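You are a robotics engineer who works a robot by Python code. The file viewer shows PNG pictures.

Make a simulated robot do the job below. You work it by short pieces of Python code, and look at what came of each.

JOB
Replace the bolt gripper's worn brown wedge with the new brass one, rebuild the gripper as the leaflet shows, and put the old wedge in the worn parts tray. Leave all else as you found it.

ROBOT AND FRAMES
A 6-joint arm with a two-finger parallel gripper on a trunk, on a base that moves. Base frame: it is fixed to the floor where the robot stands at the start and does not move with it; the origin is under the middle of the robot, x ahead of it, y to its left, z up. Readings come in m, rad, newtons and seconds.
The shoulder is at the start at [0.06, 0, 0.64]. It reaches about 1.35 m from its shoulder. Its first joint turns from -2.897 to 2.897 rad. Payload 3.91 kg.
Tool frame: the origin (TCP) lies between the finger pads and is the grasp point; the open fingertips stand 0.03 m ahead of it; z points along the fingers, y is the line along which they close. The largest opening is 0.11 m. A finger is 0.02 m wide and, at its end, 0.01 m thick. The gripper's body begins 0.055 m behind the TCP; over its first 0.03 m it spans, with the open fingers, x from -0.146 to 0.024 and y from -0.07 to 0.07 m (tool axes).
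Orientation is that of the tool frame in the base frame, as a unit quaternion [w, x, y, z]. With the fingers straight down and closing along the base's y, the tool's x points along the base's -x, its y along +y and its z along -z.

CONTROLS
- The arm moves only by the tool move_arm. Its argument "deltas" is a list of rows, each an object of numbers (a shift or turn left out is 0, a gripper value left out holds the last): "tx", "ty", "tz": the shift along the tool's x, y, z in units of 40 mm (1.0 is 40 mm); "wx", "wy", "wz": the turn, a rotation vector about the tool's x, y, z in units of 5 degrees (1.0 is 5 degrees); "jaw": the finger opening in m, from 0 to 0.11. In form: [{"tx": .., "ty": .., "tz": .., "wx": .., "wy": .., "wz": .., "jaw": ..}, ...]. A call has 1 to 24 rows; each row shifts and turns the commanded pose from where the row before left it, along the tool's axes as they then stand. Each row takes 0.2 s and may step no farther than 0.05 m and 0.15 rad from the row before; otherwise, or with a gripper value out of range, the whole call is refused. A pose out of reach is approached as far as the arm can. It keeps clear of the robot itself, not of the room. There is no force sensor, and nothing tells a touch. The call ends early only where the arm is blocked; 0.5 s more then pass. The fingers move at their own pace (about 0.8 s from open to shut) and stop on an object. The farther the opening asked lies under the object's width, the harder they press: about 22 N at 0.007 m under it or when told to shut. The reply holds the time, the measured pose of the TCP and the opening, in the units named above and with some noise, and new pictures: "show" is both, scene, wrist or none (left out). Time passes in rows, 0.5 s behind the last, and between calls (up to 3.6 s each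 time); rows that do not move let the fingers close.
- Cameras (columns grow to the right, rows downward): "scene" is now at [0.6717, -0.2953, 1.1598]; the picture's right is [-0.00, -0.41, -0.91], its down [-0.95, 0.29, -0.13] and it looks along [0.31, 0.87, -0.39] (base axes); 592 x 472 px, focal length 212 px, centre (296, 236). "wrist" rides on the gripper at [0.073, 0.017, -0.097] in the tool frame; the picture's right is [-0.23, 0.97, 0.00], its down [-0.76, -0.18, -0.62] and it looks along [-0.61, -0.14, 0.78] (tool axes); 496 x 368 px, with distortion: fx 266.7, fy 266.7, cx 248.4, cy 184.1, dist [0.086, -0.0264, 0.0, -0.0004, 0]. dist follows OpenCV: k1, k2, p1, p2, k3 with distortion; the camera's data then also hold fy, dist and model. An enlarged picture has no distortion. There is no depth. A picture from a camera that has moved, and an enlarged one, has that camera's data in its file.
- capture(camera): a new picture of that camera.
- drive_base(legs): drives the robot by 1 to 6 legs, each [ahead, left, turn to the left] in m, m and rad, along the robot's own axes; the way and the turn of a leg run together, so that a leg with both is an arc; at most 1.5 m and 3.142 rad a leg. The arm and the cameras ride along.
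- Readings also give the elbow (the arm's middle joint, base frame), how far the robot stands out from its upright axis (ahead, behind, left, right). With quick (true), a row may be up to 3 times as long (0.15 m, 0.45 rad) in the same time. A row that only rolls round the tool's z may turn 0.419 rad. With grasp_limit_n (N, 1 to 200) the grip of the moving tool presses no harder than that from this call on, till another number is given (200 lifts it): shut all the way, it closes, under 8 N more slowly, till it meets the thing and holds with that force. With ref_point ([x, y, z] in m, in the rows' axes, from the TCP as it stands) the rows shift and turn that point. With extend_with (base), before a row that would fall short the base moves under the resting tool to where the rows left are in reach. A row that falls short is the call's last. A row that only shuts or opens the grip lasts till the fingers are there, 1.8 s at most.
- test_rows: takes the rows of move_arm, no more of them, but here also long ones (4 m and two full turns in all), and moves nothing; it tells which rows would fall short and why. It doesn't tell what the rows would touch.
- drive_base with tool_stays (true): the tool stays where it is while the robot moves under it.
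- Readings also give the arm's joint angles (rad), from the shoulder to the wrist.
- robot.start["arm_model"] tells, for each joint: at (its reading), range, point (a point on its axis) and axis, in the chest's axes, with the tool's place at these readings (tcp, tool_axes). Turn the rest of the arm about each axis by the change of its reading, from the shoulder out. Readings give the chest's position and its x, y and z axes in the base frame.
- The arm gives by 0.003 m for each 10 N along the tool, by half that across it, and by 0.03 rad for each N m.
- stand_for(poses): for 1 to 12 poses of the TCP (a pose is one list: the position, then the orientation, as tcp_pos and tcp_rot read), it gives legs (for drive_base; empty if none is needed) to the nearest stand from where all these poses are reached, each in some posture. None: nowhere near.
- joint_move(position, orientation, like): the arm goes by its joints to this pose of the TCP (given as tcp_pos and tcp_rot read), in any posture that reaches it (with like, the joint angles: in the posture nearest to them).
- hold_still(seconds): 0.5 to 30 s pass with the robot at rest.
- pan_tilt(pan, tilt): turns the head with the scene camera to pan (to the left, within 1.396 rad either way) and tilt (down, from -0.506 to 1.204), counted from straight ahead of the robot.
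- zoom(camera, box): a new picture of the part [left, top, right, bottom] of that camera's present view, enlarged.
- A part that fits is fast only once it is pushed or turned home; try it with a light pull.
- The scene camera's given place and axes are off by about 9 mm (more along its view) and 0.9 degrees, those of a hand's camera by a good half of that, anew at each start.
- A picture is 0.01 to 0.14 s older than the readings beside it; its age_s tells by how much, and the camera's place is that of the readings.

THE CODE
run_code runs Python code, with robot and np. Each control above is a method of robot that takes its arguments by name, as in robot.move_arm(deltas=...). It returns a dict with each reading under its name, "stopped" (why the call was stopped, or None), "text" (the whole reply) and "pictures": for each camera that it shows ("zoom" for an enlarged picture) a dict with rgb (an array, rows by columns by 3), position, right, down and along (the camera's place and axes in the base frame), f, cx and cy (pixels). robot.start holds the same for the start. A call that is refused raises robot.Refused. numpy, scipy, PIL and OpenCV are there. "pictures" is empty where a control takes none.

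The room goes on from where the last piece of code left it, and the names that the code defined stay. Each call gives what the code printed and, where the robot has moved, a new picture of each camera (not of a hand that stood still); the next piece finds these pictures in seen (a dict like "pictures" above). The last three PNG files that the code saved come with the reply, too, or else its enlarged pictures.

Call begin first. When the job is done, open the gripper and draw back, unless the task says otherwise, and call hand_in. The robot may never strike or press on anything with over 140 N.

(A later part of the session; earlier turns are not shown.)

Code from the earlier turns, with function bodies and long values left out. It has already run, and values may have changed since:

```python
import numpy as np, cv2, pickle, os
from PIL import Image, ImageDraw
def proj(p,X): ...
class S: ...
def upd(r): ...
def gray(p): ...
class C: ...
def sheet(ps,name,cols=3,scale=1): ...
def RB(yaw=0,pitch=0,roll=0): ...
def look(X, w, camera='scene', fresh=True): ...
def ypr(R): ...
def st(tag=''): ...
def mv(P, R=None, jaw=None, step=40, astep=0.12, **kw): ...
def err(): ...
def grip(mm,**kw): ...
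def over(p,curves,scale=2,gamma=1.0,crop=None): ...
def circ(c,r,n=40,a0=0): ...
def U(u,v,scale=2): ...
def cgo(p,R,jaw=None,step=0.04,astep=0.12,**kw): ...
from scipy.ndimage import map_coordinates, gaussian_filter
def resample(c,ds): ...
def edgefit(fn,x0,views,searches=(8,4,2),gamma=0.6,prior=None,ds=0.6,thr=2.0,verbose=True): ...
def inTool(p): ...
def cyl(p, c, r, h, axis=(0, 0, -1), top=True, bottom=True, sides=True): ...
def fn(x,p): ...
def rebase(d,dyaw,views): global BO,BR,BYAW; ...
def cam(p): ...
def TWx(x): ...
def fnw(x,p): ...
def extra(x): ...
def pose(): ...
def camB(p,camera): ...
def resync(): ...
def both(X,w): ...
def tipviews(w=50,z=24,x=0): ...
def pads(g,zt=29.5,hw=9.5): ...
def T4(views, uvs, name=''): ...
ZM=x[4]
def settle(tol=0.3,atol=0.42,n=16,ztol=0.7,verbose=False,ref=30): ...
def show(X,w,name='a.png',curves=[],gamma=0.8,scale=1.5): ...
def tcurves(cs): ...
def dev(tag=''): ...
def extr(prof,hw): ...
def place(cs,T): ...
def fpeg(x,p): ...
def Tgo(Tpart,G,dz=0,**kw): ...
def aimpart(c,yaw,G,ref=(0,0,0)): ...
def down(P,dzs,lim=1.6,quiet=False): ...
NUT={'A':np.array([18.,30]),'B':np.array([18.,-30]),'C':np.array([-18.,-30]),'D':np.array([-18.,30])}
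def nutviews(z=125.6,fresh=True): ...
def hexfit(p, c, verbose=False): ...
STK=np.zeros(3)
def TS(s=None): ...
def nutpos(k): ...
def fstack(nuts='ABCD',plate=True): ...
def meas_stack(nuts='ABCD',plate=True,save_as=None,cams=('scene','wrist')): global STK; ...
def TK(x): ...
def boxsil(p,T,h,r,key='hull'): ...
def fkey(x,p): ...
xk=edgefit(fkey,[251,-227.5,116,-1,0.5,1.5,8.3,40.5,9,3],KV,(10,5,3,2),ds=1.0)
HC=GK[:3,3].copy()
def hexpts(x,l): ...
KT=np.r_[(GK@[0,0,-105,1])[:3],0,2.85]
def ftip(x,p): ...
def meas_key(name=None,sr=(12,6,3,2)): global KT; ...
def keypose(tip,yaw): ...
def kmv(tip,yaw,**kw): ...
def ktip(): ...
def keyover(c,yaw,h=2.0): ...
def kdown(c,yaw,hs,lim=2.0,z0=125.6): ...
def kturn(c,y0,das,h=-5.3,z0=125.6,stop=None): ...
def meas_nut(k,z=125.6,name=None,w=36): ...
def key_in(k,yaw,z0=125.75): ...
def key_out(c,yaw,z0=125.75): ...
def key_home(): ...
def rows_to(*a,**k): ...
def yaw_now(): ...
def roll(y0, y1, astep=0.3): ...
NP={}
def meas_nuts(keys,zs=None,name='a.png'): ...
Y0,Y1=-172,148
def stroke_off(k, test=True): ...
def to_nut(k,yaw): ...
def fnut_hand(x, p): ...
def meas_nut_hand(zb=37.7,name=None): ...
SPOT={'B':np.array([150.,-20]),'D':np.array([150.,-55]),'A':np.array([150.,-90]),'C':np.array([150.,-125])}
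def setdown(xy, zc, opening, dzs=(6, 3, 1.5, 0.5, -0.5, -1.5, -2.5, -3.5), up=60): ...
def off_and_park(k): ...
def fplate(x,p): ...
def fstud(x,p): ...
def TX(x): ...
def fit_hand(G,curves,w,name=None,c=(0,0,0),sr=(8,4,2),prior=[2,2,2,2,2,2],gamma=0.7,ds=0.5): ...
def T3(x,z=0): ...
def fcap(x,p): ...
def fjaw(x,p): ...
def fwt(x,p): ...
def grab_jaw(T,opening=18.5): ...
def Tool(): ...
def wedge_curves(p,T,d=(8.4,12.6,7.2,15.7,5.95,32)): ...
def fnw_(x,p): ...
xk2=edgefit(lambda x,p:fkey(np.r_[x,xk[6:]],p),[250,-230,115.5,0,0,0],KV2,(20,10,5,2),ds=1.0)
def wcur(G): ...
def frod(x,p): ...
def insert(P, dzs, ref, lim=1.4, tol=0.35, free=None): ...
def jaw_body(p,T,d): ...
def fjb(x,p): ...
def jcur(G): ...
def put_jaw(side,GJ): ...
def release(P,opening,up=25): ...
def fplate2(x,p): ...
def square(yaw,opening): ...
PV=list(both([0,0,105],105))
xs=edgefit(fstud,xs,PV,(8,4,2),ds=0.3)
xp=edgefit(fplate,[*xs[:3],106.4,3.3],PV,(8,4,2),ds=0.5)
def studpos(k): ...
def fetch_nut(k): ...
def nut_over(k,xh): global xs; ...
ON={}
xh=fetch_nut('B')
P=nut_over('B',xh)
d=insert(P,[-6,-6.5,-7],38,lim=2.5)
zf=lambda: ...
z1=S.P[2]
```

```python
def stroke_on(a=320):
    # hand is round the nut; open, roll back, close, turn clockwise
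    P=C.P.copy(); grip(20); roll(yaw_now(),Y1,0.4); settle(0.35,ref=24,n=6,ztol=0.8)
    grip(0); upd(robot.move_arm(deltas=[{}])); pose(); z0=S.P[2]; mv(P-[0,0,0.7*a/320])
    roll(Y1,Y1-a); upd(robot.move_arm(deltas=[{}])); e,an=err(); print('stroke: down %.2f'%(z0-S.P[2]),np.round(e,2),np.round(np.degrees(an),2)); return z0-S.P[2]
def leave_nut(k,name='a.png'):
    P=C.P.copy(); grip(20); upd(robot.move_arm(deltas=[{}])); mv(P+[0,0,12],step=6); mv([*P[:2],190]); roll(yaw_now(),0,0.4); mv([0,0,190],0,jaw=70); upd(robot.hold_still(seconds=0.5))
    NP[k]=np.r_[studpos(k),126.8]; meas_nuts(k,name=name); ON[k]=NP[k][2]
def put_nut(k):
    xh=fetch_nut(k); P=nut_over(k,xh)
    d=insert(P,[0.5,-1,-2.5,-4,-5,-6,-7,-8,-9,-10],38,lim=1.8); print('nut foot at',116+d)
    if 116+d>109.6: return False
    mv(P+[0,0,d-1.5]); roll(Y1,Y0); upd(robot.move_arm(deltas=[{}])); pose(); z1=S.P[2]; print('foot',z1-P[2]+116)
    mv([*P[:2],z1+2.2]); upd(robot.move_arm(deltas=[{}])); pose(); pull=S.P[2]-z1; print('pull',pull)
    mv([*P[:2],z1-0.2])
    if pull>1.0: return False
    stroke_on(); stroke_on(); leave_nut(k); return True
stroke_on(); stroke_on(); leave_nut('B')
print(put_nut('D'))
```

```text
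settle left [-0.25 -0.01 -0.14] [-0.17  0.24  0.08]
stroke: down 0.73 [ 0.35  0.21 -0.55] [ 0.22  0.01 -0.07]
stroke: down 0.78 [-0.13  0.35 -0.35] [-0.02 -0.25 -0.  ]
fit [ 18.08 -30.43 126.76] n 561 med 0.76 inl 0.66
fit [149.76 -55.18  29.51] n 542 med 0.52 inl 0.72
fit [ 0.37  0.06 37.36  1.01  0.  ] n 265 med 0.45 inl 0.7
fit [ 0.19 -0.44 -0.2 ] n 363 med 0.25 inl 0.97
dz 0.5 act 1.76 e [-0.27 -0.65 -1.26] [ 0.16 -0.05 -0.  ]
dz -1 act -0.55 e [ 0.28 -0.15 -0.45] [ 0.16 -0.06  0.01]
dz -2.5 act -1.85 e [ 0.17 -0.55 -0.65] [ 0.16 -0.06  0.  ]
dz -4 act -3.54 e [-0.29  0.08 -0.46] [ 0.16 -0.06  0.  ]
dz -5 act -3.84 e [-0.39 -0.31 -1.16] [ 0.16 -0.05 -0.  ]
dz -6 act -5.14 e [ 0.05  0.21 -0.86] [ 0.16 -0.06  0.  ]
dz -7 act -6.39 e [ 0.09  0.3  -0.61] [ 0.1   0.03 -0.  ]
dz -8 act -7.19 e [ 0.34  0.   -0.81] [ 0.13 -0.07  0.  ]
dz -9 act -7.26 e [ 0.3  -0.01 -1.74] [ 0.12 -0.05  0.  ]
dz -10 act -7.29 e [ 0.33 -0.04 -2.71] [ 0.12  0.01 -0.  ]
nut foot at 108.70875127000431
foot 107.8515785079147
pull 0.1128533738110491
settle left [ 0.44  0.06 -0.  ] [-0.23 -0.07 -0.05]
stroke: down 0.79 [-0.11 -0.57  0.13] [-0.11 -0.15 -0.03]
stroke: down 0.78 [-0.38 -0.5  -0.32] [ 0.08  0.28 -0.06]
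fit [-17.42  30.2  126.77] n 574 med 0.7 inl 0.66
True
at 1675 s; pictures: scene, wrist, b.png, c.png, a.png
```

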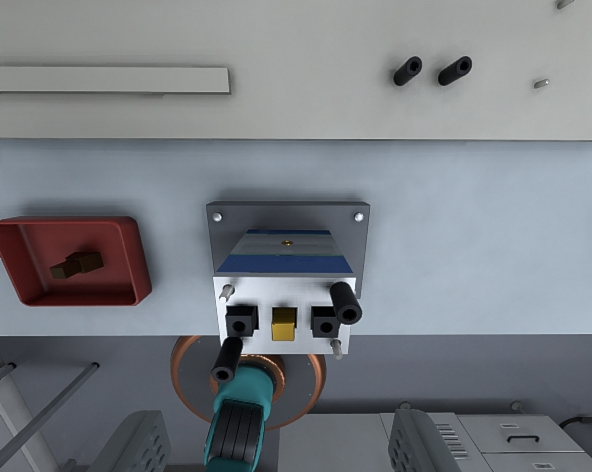

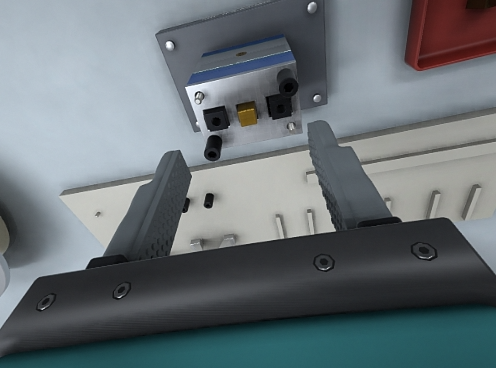

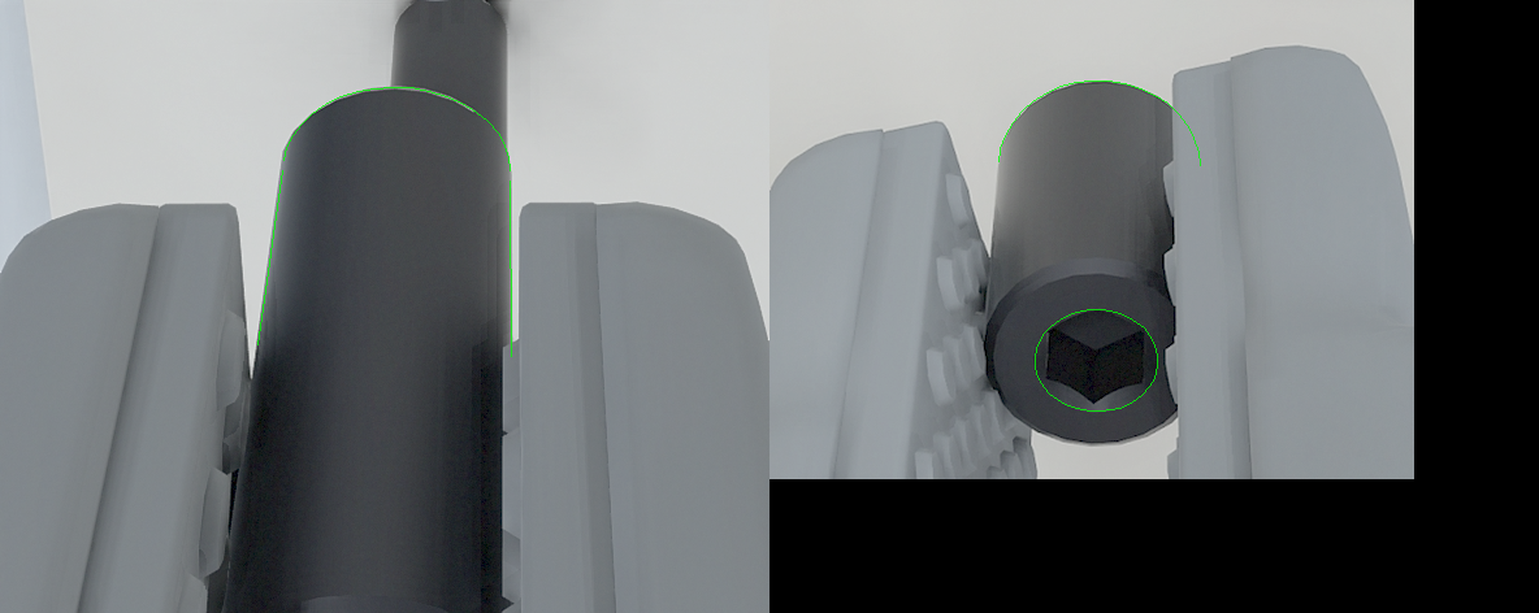

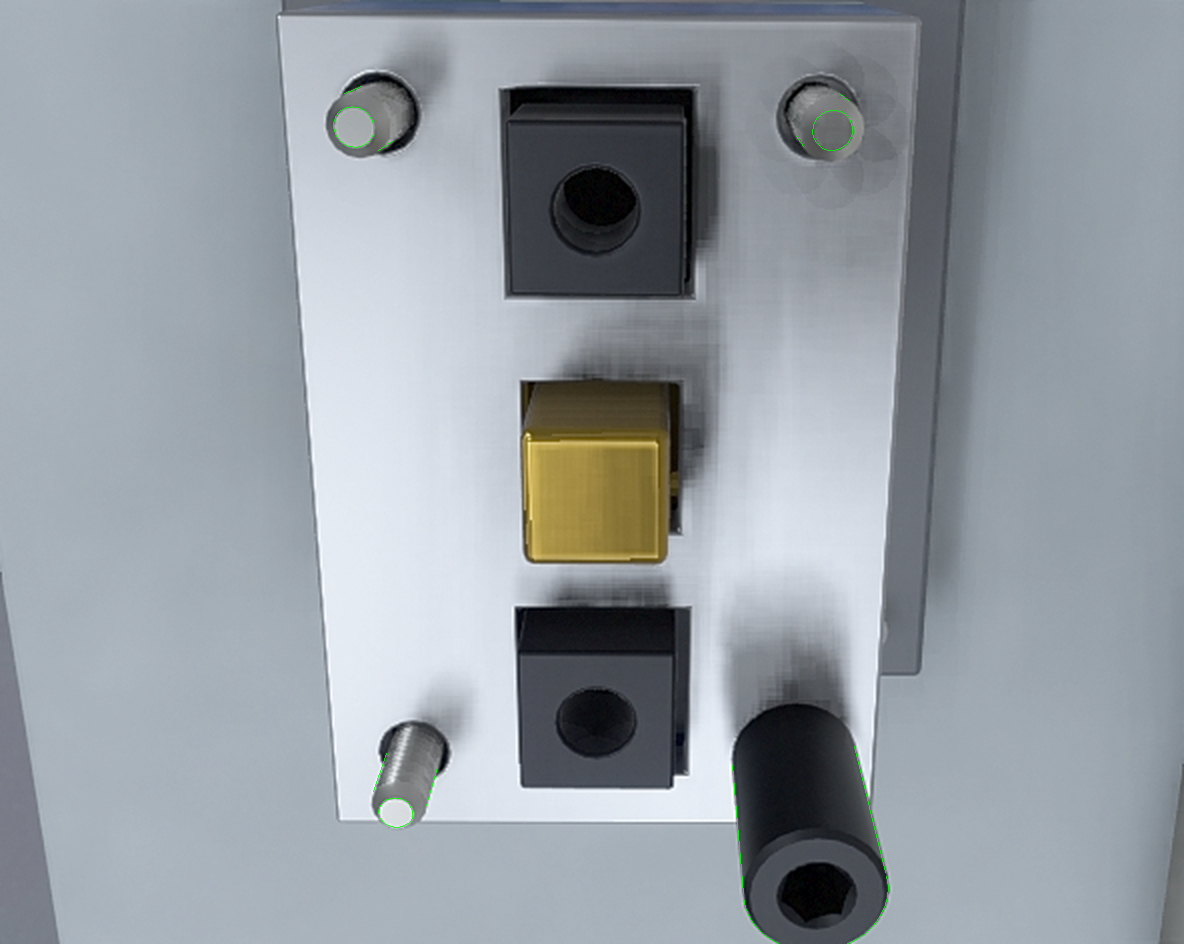

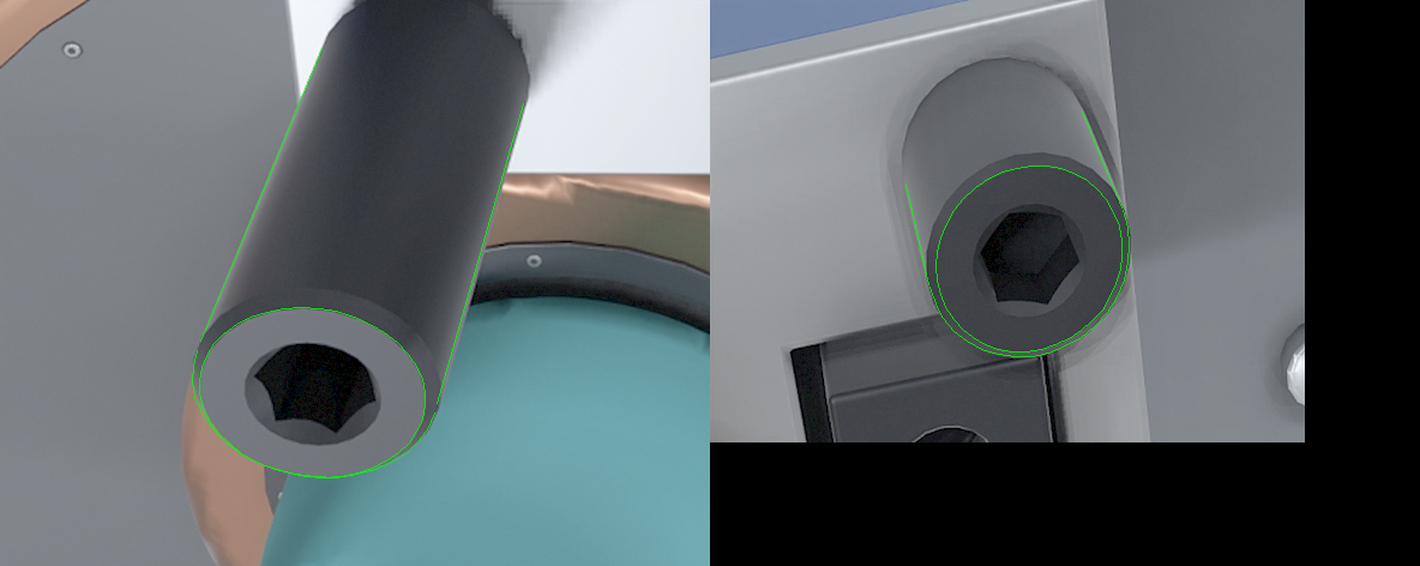

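```python
ok=put_nut('A'); print(ok)
if ok: print(put_nut('C'))
if ok:
    for k in 'ABCD': NP[k]=np.r_[studpos(k),126.8]
    meas_nuts('ABCD')
```

```text
fit [149.57 -89.54  29.55] n 548 med 0.51 inl 0.78
settle left [-0.42  0.31  0.03] [-0.22 -0.14  0.08]
fit [ 0.11  0.05 37.69  1.22  0.  ] n 265 med 0.44 inl 0.75
fit [ 0.15 -0.05 -0.69] n 488 med 0.25 inl 0.98
dz 0.5 act 0.67 e [ 0.02 -0.48 -0.17] [-0.31  0.01  0.05]
dz -1 act -0.53 e [ 0.43 -0.06 -0.47] [-0.31  0.02  0.06]
dz -2.5 act -1.84 e [-0.56  0.08 -0.66] [-0.31  0.01  0.05]
dz -4 act -4.14 e [-0.14  0.5   0.14] [-0.31  0.    0.06]
dz -5 act -4.48 e [ 0.42 -0.35 -0.52] [-0.29  0.04  0.05]
dz -6 act -5.75 e [-0.53 -0.24 -0.25] [-0.31 -0.    0.05]
dz -7 act -7.27 e [-0.19 -0.2   0.27] [-0.3  -0.03  0.05]
dz -8 act -7.27 e [-0.19 -0.21 -0.73] [-0.3  -0.02  0.05]
dz -9 act -7.25 e [-0.22 -0.28 -1.75] [-0.29 -0.02  0.05]
dz -10 act -7.28 e [-0.26 -0.2  -2.72] [-0.3   0.05  0.06]
nut foot at 108.71599276575247
foot 107.95143406581352
pull 0.6388788923382549
stroke: down 0.72 [-0.19 -0.1  -0.04] [ 0.22  0.11 -0.39]
stroke: down 0.68 [-0.04 -0.25  0.11] [ 0.32 -0.06 -0.05]
fit [ 18.65  29.89 126.75] n 557 med 0.89 inl 0.58
True
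fit [ 149.96 -124.83   29.55] n 542 med 0.64 inl 0.71
OFF by [-4.4 -7.2 -3.3] 0.8 
fit [ 0.19  0.05 37.61  0.95  0.  ] n 263 med 0.43 inl 0.71
fit [ 0.07  0.16 -1.12] n 612 med 0.26 inl 0.97
dz 0.5 act 0.59 e [-0.11  0.   -0.09] [ 0.01 -0.24 -0.09]
dz -1 act -1.12 e [0.19 0.34 0.12] [ 0.02 -0.25 -0.09]
dz -2.5 act -2.53 e [0.04 0.17 0.03] [ 0.01 -0.25 -0.09]
dz -4 act -3.83 e [-0.   -0.03 -0.17] [ 0.01 -0.25 -0.09]
dz -5 act -5.13 e [-0.05 -0.22  0.13] [ 0.01 -0.25 -0.09]
dz -6 act -6.41 e [-0.11 -0.4   0.41] [ 0.02 -0.24 -0.1 ]
dz -7 act -7.2 e [-0.29  0.14  0.2 ] [ 0.02 -0.23 -0.1 ]
dz -8 act -7.29 e [-0.31  0.13 -0.71] [ 0.01 -0.22 -0.11]
dz -9 act -7.28 e [-0.32  0.13 -1.72] [ 0.01 -0.22 -0.1 ]
dz -10 act -7.26 e [-0.33  0.15 -2.74] [ 0.02 -0.2  -0.1 ]
nut foot at 108.74159107333497
foot 107.87227489576219
pull 0.07386174557433378
settle left [ 0.79 -0.52 -0.13] [-0.    0.04 -0.17]
stroke: down 0.76 [1.03 0.23 0.18] [-0.08 -0.13 -0.07]
settle left [-0.24  0.   -0.46] [ 0.12 -0.1  -0.11]
stroke: down 0.75 [-0.35  0.21 -0.44] [ 0.12  0.21 -0.31]
fit [-18.37 -29.7  126.84] n 555 med 0.63 inl 0.81
True
fit [ 18.6   29.58 126.79] n 559 med 0.89 inl 0.59
fit [ 17.55 -30.32 126.8 ] n 566 med 0.73 inl 0.69
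fit [-18.37 -29.7  126.84] n 555 med 0.63 inl 0.8
fit [-17.31  30.23 126.83] n 558 med 0.6 inl 0.61
at 1860 s; pictures: scene, wrist, b.png, c.png, a.png
```

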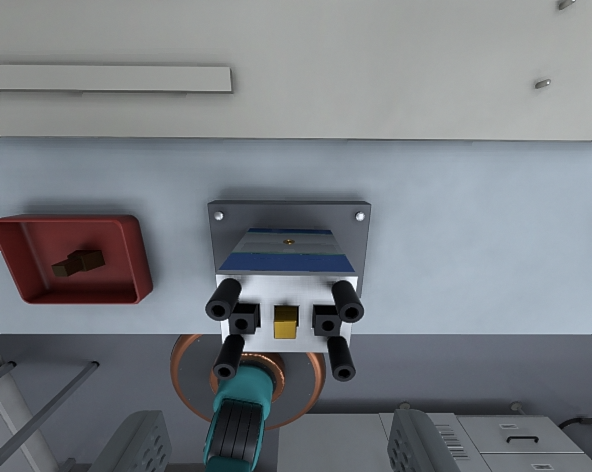

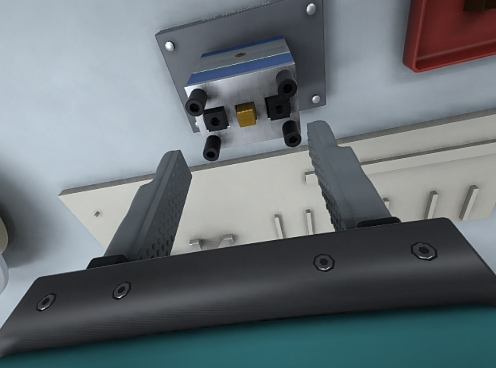

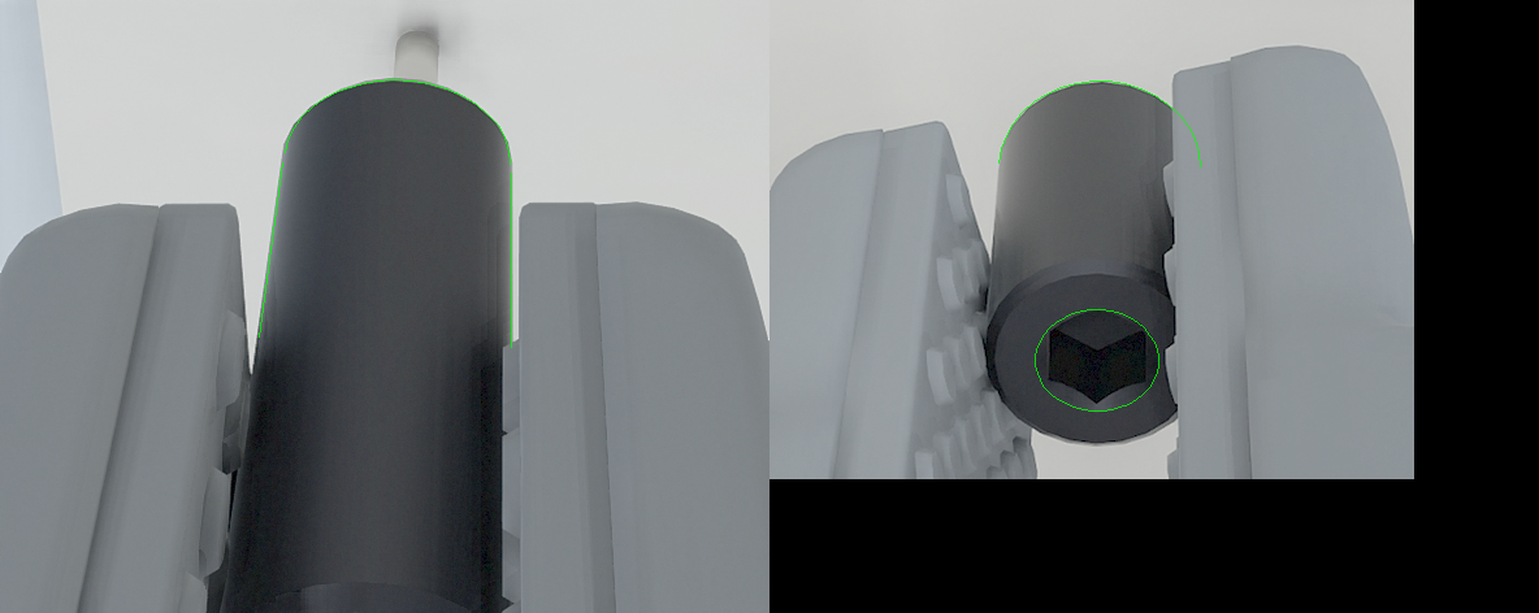

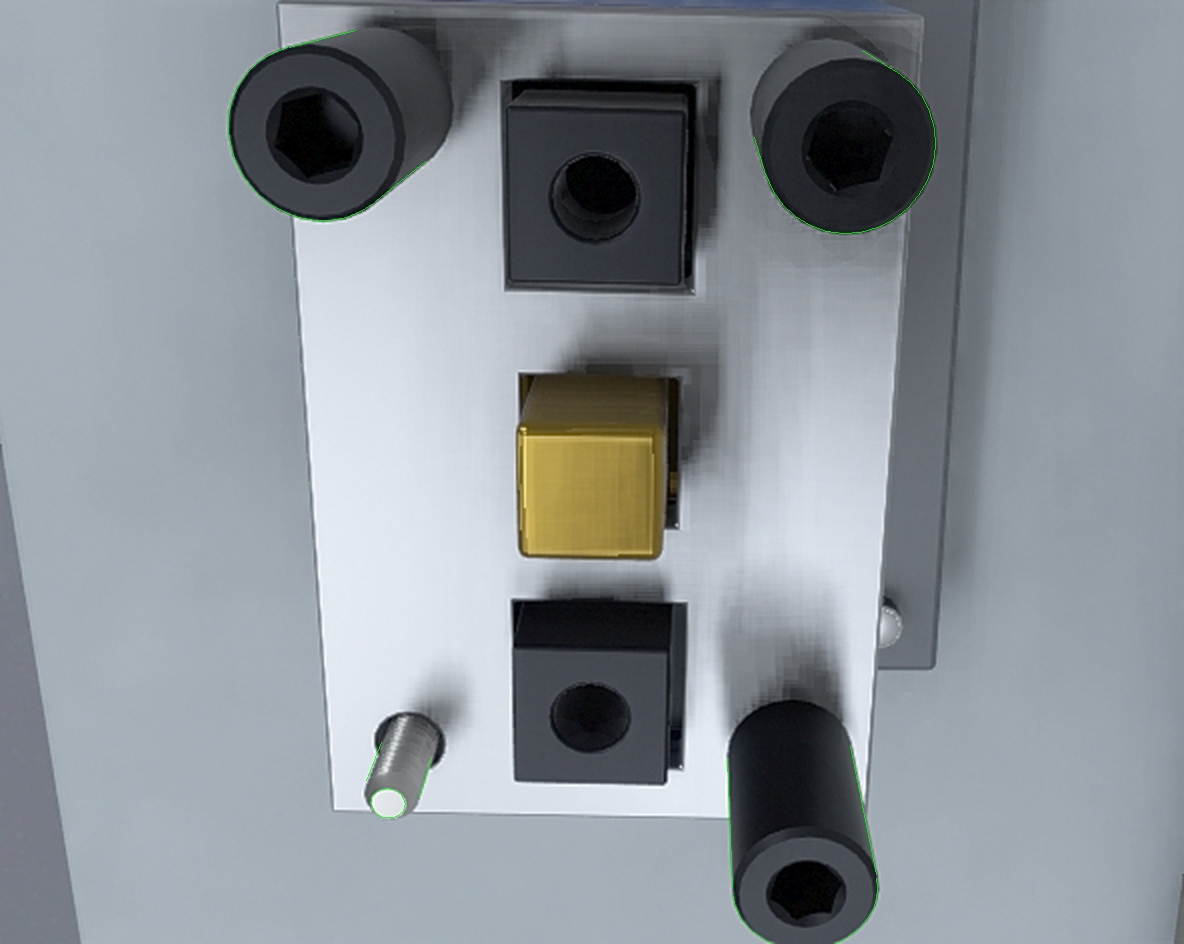

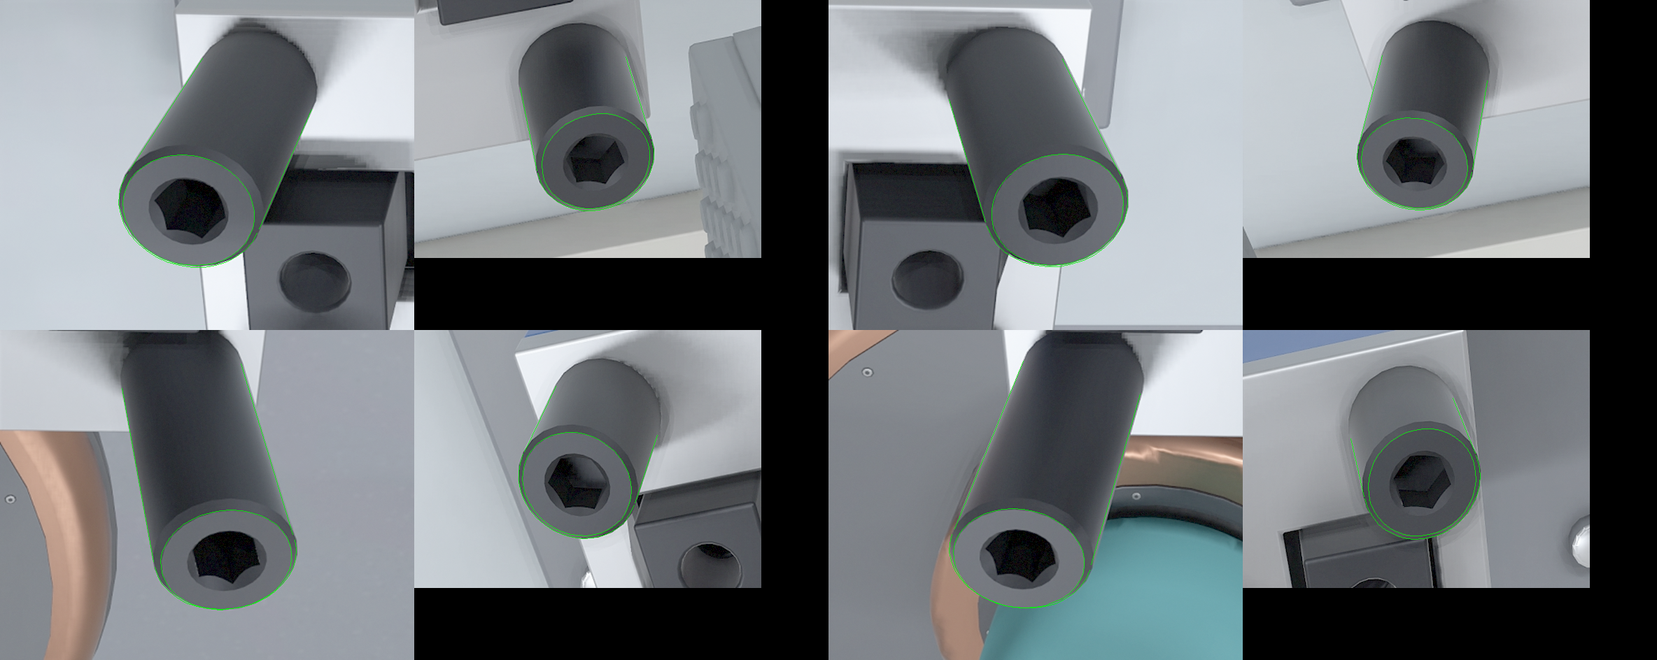

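```python
print('offset',np.round(C.off,2),np.round(np.degrees(C.roff),2)); resync(); mv([0,0,190],0); settle(0.5)
for k in 'BDAC':
    to_nut(k,Y1); stroke_on(); leave_nut(k,name=None)
    for j in 'ABCD':
        if j!=k: meas_nuts(j,name=None)
meas_nuts('ABCD')
```

```text
offset [2.39 2.51 0.89] [-0.24 -0.35  0.99]
stroke: down 0.58 [-0.02  0.15 -0.71] [ 0.08 -0.06  0.37]
fit [ 17.38 -30.6  126.09] n 568 med 0.73 inl 0.65
fit [ 18.57  29.31 126.72] n 561 med 0.9 inl 0.59
fit [-18.56 -29.87 126.77] n 556 med 0.57 inl 0.82
fit [-17.37  30.03 126.78] n 557 med 0.73 inl 0.63
stroke: down 0.77 [-0.26 -0.39 -0.08] [ 0.03 -0.11  0.22]
fit [-17.18  30.24 126.18] n 564 med 0.59 inl 0.65
fit [ 18.74  29.33 126.81] n 562 med 0.74 inl 0.61
fit [ 17.2  -30.57 126.14] n 568 med 0.79 inl 0.65
fit [-18.71 -29.63 126.83] n 557 med 0.61 inl 0.83
stroke: down 0.38 [0.21 0.52 0.21] [-0.42 -0.08 -0.14]
fit [ 18.69  29.18 126.12] n 557 med 0.86 inl 0.58
fit [ 17.19 -30.76 126.14] n 566 med 0.76 inl 0.63
fit [-18.72 -29.84 126.82] n 554 med 0.6 inl 0.74
fit [-17.25  30.02 126.17] n 559 med 0.6 inl 0.64
settle left [ 0.35 -0.24 -0.58] [-0.13 -0.19 -0.06]
stroke: down 0.76 [-0.11  0.3   0.13] [-0.27 -0.2   0.18]
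fit [-18.59 -29.93 126.11] n 552 med 0.61 inl 0.72
fit [ 18.7   29.14 126.05] n 562 med 0.86 inl 0.59
fit [ 17.3  -30.78 126.06] n 561 med 0.76 inl 0.68
fit [-17.24  29.92 126.11] n 570 med 0.63 inl 0.64
fit [ 18.7   29.14 126.05] n 563 med 0.83 inl 0.6
fit [ 17.3  -30.78 126.06] n 561 med 0.73 inl 0.68
fit [-18.59 -29.95 126.11] n 555 med 0.57 inl 0.82
fit [-17.25  29.92 126.11] n 570 med 0.64 inl 0.65
at 1972 s; pictures: scene, wrist, a.png
```

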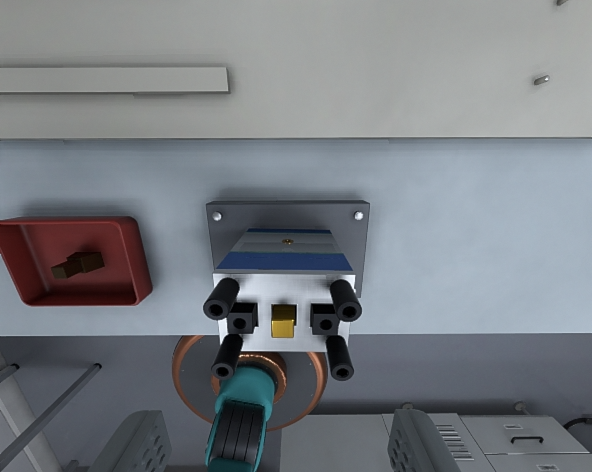

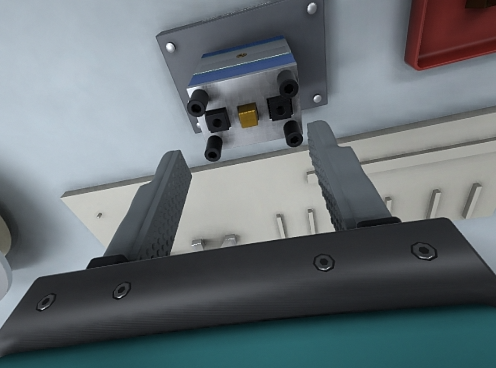

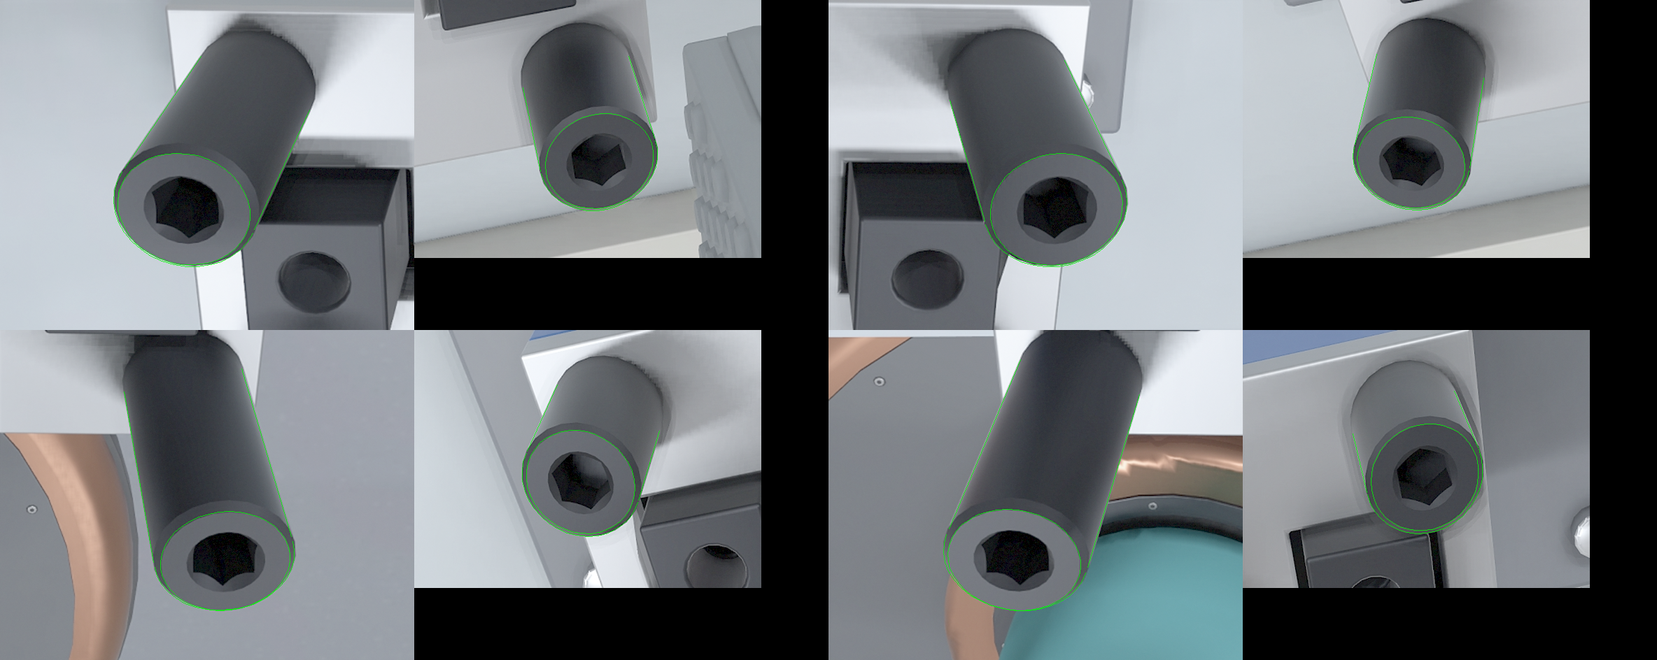

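```python
def hexline(c,ang):
    o=[]
    for i in range(6):
        a=np.radians(ang+60*i); b=np.radians(ang+60*i+60); p0=2.97*np.array([np.cos(a),np.sin(a)]); p1=2.97*np.array([np.cos(b),np.sin(b)])
        q=p0+np.linspace(0.05,0.95,7)[:,None]*(p1-p0); r=np.linalg.norm(q,axis=1); o.append(np.array(c)+np.c_[q,-(3.25-r)*1.0])
    return o
HEX={}
def meas_hex(keys='ABCD',name='a.png'):
    pose(); ims=[]
    for k in keys:
        c=NP[k]; vs=[look(c,20,cm,fresh=False) for cm in('scene','wrist')]; best=[]
        gs=[gaussian_filter(255*(gray(p)/255)**0.45,1.0) for p in vs]
        for ang in np.arange(-30,30,1.):
            sc=0
            for p,g in zip(vs,gs):
                for q in hexline(c,ang):
                    n=q.mean(0)-c; n[2]=0; n/=np.linalg.norm(n); a=proj(p,q+0.15*n); b=proj(p,q-0.15*n)
                    sc+=np.abs(map_coordinates(g,a.T[::-1],order=1)-map_coordinates(g,b.T[::-1],order=1)).sum()
            best.append(sc)
        HEX[k]=float(np.arange(-30,30,1.)[np.argmax(gaussian_filter(np.array(best),1.5,mode='wrap'))])
        ims+=[over(p,hexline(c,HEX[k]),1,0.45) for p in vs]
    print(HEX)
    if name: sheet(ims,name,4,0.7)
meas_hex()
def fetch_key():
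    global HC,KT,xk2
    mv([*C.P[:2],205]); mv([100,-150,210],90); mv([215,-215,205],90,jaw=110); upd(robot.hold_still(seconds=0.5))
    kv=list(both([250,-230,95],150)); mv([190,-200,205],120); upd(robot.hold_still(seconds=0.5)); kv+=list(both([250,-230,95],150))
    xk2=edgefit(lambda x,p:fkey(np.r_[x,xk[6:]],p),xk2,kv,(20,10,5,2),ds=1.0)
    T0=TK(xk2); Rg=T0[:3,:3]@RB(90); Pg=(T0@[0,0,8,1])[:3]
    mv(Pg+[0,0,70],Rg,jaw=40); settle(0.6); mv(Pg,step=15); settle(0.3,ref=8)
    grip(0); upd(robot.hold_still(seconds=0.5)); dev('closed'); GK=np.linalg.inv(Tool())@T0
    for dz in (3,8,15,25,35,45,60): mv(Pg+T0[:3,2]*dz)
    HC=GK[:3,3].copy(); KT[:3]=(GK@[0,0,-105.1,1])[:3]
    mv([230,-200,260],90); upd(robot.hold_still(seconds=0.5)); meas_key('b.png',sr=(20,12,6,3,2))
fetch_key()
```

```text
{'A': -1.0, 'B': 2.0, 'C': -1.0, 'D': 1.0}
fit [ 2.5190e+02 -2.3361e+02  1.1544e+02  2.3100e+00  1.0900e+00 -1.0000e-02] n 890 med 0.24 inl 0.89
closed P [ 252.11 -233.96  123.68] cmd-act [-0.06  0.03 -0.25] [-0.29 -0.29 -0.15] gap 17.5
fit [  0.62  -0.67 113.32   0.     2.87] n 355 med 0.25 inl 0.99
at 2000 s; pictures: scene, wrist, a.png, b.png
```

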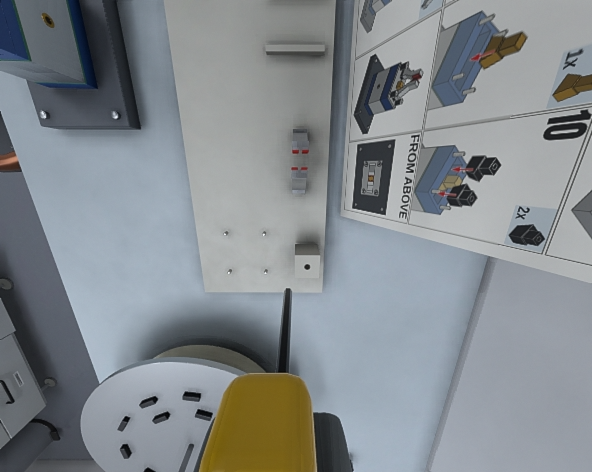

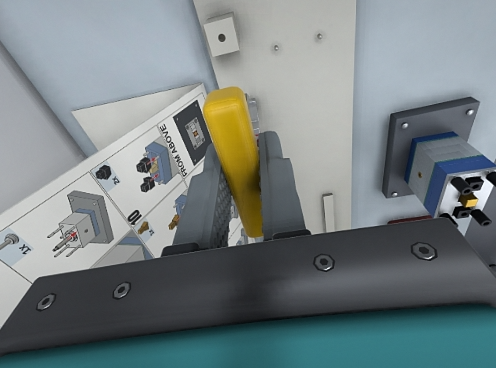

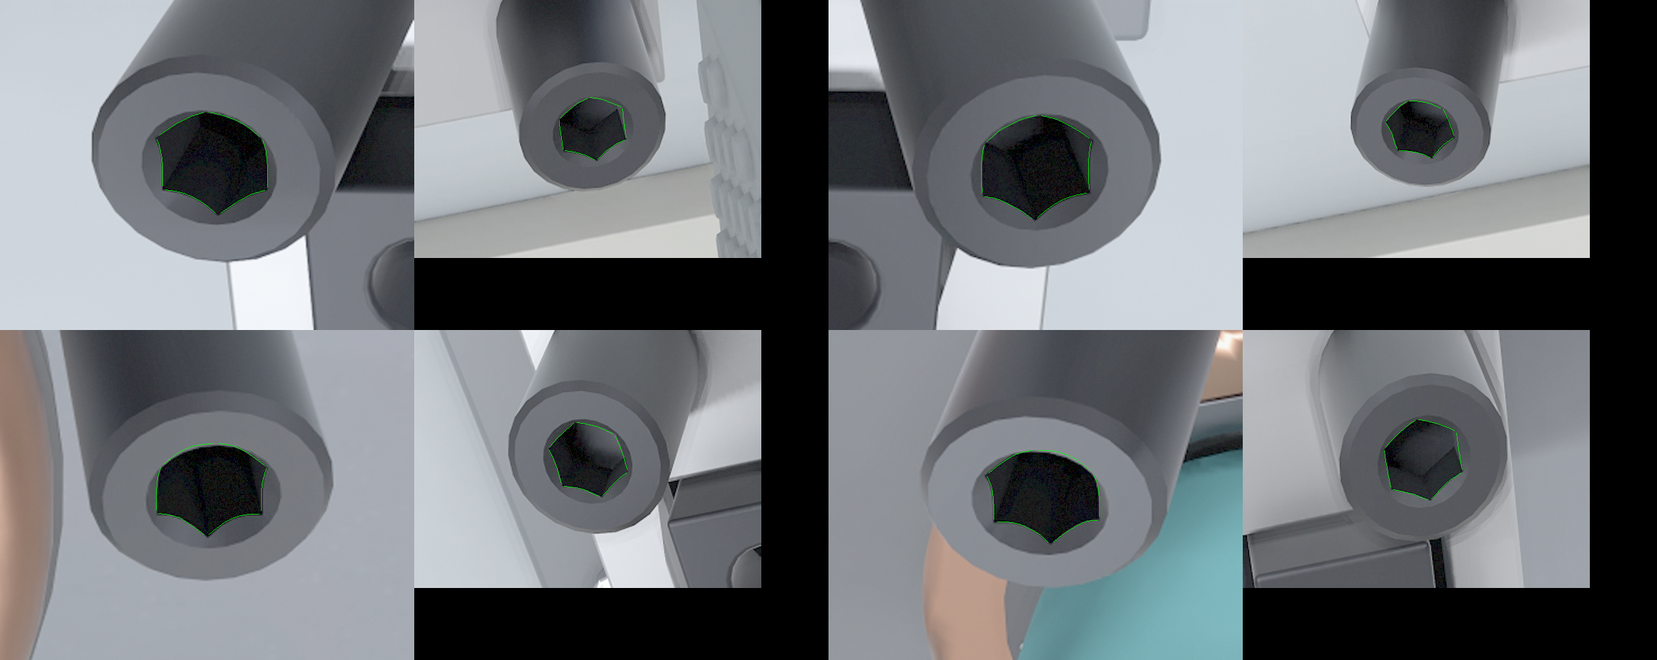

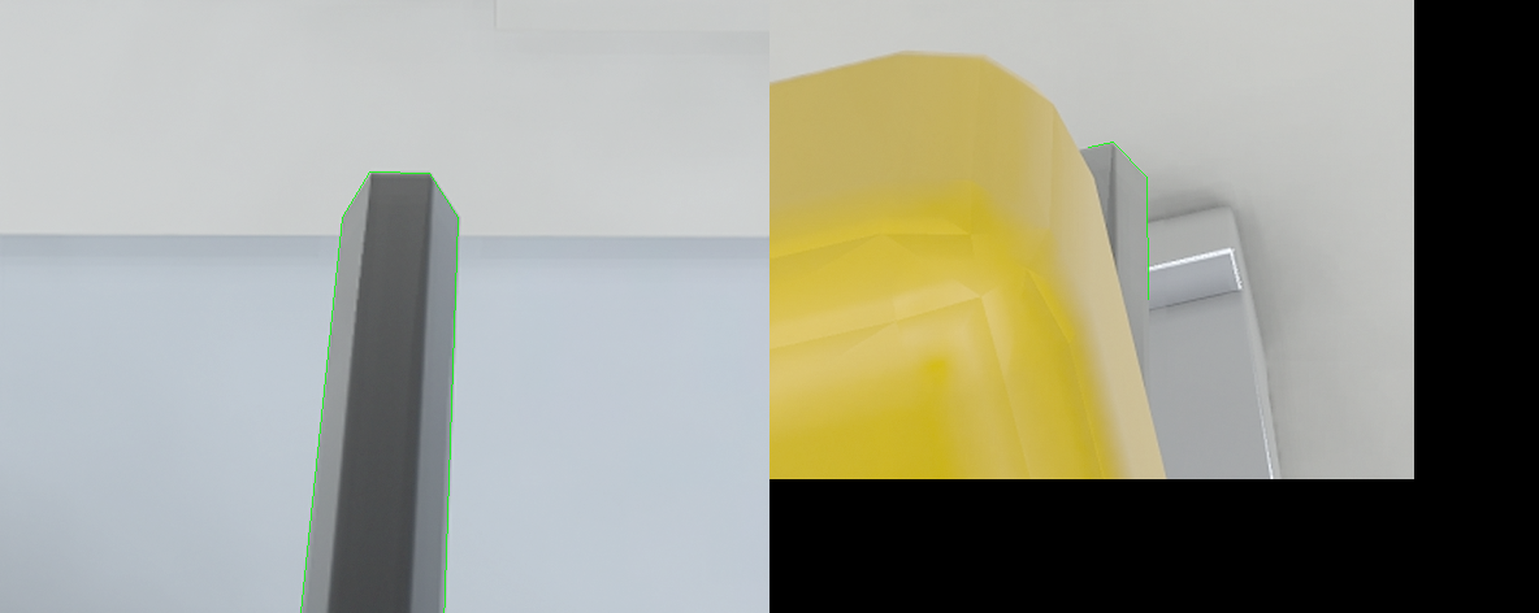

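```python
import inspect
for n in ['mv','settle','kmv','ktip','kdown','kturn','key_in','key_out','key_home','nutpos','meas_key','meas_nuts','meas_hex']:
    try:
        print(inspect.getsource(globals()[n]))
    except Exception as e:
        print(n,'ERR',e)
print(STK, NP, HEX, KT)
st()
```

```text
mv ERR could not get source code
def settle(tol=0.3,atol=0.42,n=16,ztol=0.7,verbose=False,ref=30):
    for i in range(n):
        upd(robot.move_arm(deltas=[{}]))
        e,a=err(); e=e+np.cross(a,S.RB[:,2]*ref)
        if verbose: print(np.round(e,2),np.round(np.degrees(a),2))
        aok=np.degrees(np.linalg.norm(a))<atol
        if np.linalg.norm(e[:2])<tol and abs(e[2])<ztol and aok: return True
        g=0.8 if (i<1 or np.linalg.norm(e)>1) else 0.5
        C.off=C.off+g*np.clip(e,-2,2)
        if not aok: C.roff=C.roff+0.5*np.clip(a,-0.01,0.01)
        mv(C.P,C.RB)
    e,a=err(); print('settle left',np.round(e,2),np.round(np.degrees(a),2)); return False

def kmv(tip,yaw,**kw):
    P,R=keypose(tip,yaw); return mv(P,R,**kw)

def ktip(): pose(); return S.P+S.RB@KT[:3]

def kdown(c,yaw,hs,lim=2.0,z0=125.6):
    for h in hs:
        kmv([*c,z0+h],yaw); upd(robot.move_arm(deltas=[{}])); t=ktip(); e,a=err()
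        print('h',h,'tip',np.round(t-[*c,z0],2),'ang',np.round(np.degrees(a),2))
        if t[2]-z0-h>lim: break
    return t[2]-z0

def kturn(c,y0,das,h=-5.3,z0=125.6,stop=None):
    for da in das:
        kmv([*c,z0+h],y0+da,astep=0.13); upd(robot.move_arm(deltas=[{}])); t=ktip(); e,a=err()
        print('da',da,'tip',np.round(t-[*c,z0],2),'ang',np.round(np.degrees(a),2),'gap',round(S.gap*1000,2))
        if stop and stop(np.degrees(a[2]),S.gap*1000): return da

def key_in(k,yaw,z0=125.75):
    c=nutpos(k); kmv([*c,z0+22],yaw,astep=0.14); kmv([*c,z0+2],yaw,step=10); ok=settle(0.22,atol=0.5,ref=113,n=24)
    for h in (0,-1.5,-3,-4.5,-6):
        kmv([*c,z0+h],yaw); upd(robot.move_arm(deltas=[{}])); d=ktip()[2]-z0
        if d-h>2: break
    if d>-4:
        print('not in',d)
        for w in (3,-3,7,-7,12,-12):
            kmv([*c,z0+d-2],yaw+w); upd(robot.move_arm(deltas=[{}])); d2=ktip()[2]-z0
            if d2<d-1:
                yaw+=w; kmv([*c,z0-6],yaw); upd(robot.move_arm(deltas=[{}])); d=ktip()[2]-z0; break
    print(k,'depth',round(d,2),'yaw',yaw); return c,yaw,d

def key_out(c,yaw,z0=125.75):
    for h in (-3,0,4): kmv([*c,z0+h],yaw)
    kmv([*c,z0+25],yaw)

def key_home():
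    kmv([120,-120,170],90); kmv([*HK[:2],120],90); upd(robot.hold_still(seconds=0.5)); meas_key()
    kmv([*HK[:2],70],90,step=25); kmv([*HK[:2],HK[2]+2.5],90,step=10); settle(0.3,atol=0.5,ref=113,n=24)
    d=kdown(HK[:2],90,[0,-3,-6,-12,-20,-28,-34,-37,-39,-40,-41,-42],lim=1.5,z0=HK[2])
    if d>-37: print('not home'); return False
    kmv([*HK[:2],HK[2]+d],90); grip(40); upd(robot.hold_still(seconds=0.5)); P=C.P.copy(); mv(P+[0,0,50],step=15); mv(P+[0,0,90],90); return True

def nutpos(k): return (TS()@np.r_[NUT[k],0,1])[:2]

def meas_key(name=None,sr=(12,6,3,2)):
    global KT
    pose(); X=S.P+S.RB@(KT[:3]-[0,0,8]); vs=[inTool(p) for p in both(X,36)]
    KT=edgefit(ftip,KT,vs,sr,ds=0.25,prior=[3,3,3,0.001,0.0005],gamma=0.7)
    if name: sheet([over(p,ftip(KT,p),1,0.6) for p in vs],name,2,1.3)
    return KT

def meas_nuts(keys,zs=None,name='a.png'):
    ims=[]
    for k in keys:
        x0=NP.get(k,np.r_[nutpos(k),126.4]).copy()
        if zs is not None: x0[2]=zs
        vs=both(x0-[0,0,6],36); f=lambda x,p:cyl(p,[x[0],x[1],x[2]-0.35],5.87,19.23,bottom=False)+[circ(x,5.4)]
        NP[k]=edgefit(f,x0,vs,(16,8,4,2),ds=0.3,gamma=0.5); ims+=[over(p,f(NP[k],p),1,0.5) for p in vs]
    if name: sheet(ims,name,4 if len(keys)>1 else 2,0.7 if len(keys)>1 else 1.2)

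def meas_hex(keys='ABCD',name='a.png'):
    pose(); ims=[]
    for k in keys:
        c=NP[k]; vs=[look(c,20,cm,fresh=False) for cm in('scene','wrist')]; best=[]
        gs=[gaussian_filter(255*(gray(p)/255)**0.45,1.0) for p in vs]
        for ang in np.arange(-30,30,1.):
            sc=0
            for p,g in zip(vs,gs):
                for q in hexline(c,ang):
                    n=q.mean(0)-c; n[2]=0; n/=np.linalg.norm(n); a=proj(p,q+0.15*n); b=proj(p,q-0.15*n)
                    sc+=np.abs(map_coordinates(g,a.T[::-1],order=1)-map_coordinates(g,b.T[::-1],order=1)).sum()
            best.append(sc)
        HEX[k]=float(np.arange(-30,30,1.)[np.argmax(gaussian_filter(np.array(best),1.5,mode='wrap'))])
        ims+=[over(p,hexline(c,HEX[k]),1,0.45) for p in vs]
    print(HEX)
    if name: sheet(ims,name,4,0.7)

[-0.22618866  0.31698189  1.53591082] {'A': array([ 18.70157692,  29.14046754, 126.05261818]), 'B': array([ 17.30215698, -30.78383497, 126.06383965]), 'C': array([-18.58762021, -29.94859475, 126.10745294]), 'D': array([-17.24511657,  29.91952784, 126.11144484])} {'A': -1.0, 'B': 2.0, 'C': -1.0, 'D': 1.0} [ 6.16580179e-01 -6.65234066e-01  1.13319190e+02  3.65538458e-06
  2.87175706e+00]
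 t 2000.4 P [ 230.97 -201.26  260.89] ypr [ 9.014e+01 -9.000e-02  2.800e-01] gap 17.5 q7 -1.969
at 2000 s; pictures: none, as the robot has not moved
```

```python
def nutpos(k): return NP[k][:2].copy()
kmv([100,-100,165],90); kmv([0,0,165],30); settle(0.5,atol=0.6,ref=113); upd(robot.hold_still(seconds=0.5))
print(meas_key('b.png'))
print({k:np.round(v,2) for k,v in NP.items()})
meas_nuts('ABCD')
print({k:np.round(v,2) for k,v in NP.items()})
st()
```

```text
fit [  0.6   -0.65 113.37   0.     2.87] n 355 med 0.24 inl 1.0
[ 5.96264783e-01 -6.53170847e-01  1.13369193e+02  3.81230694e-06
  2.87177588e+00]
{'A': array([ 18.7 ,  29.14, 126.05]), 'B': array([ 17.3 , -30.78, 126.06]), 'C': array([-18.59, -29.95, 126.11]), 'D': array([-17.25,  29.92, 126.11])}
fit [ 18.64  29.16 126.17] n 524 med 0.56 inl 0.75
fit [ 17.27 -30.81 126.17] n 499 med 0.6 inl 0.86
fit [-18.66 -29.93 126.22] n 580 med 0.53 inl 0.74
fit [-17.26  29.99 126.24] n 541 med 0.56 inl 0.76
{'A': array([ 18.64,  29.16, 126.17]), 'B': array([ 17.27, -30.81, 126.17]), 'C': array([-18.66, -29.93, 126.22]), 'D': array([-17.26,  29.99, 126.24])}
 t 2005.9 P [ 2.7000e-01 -2.0000e-02  2.7862e+02] ypr [30.1  -0.21  0.52] gap 17.5 q7 -0.771
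at 2006 s; pictures: scene, wrist, b.png, a.png
```

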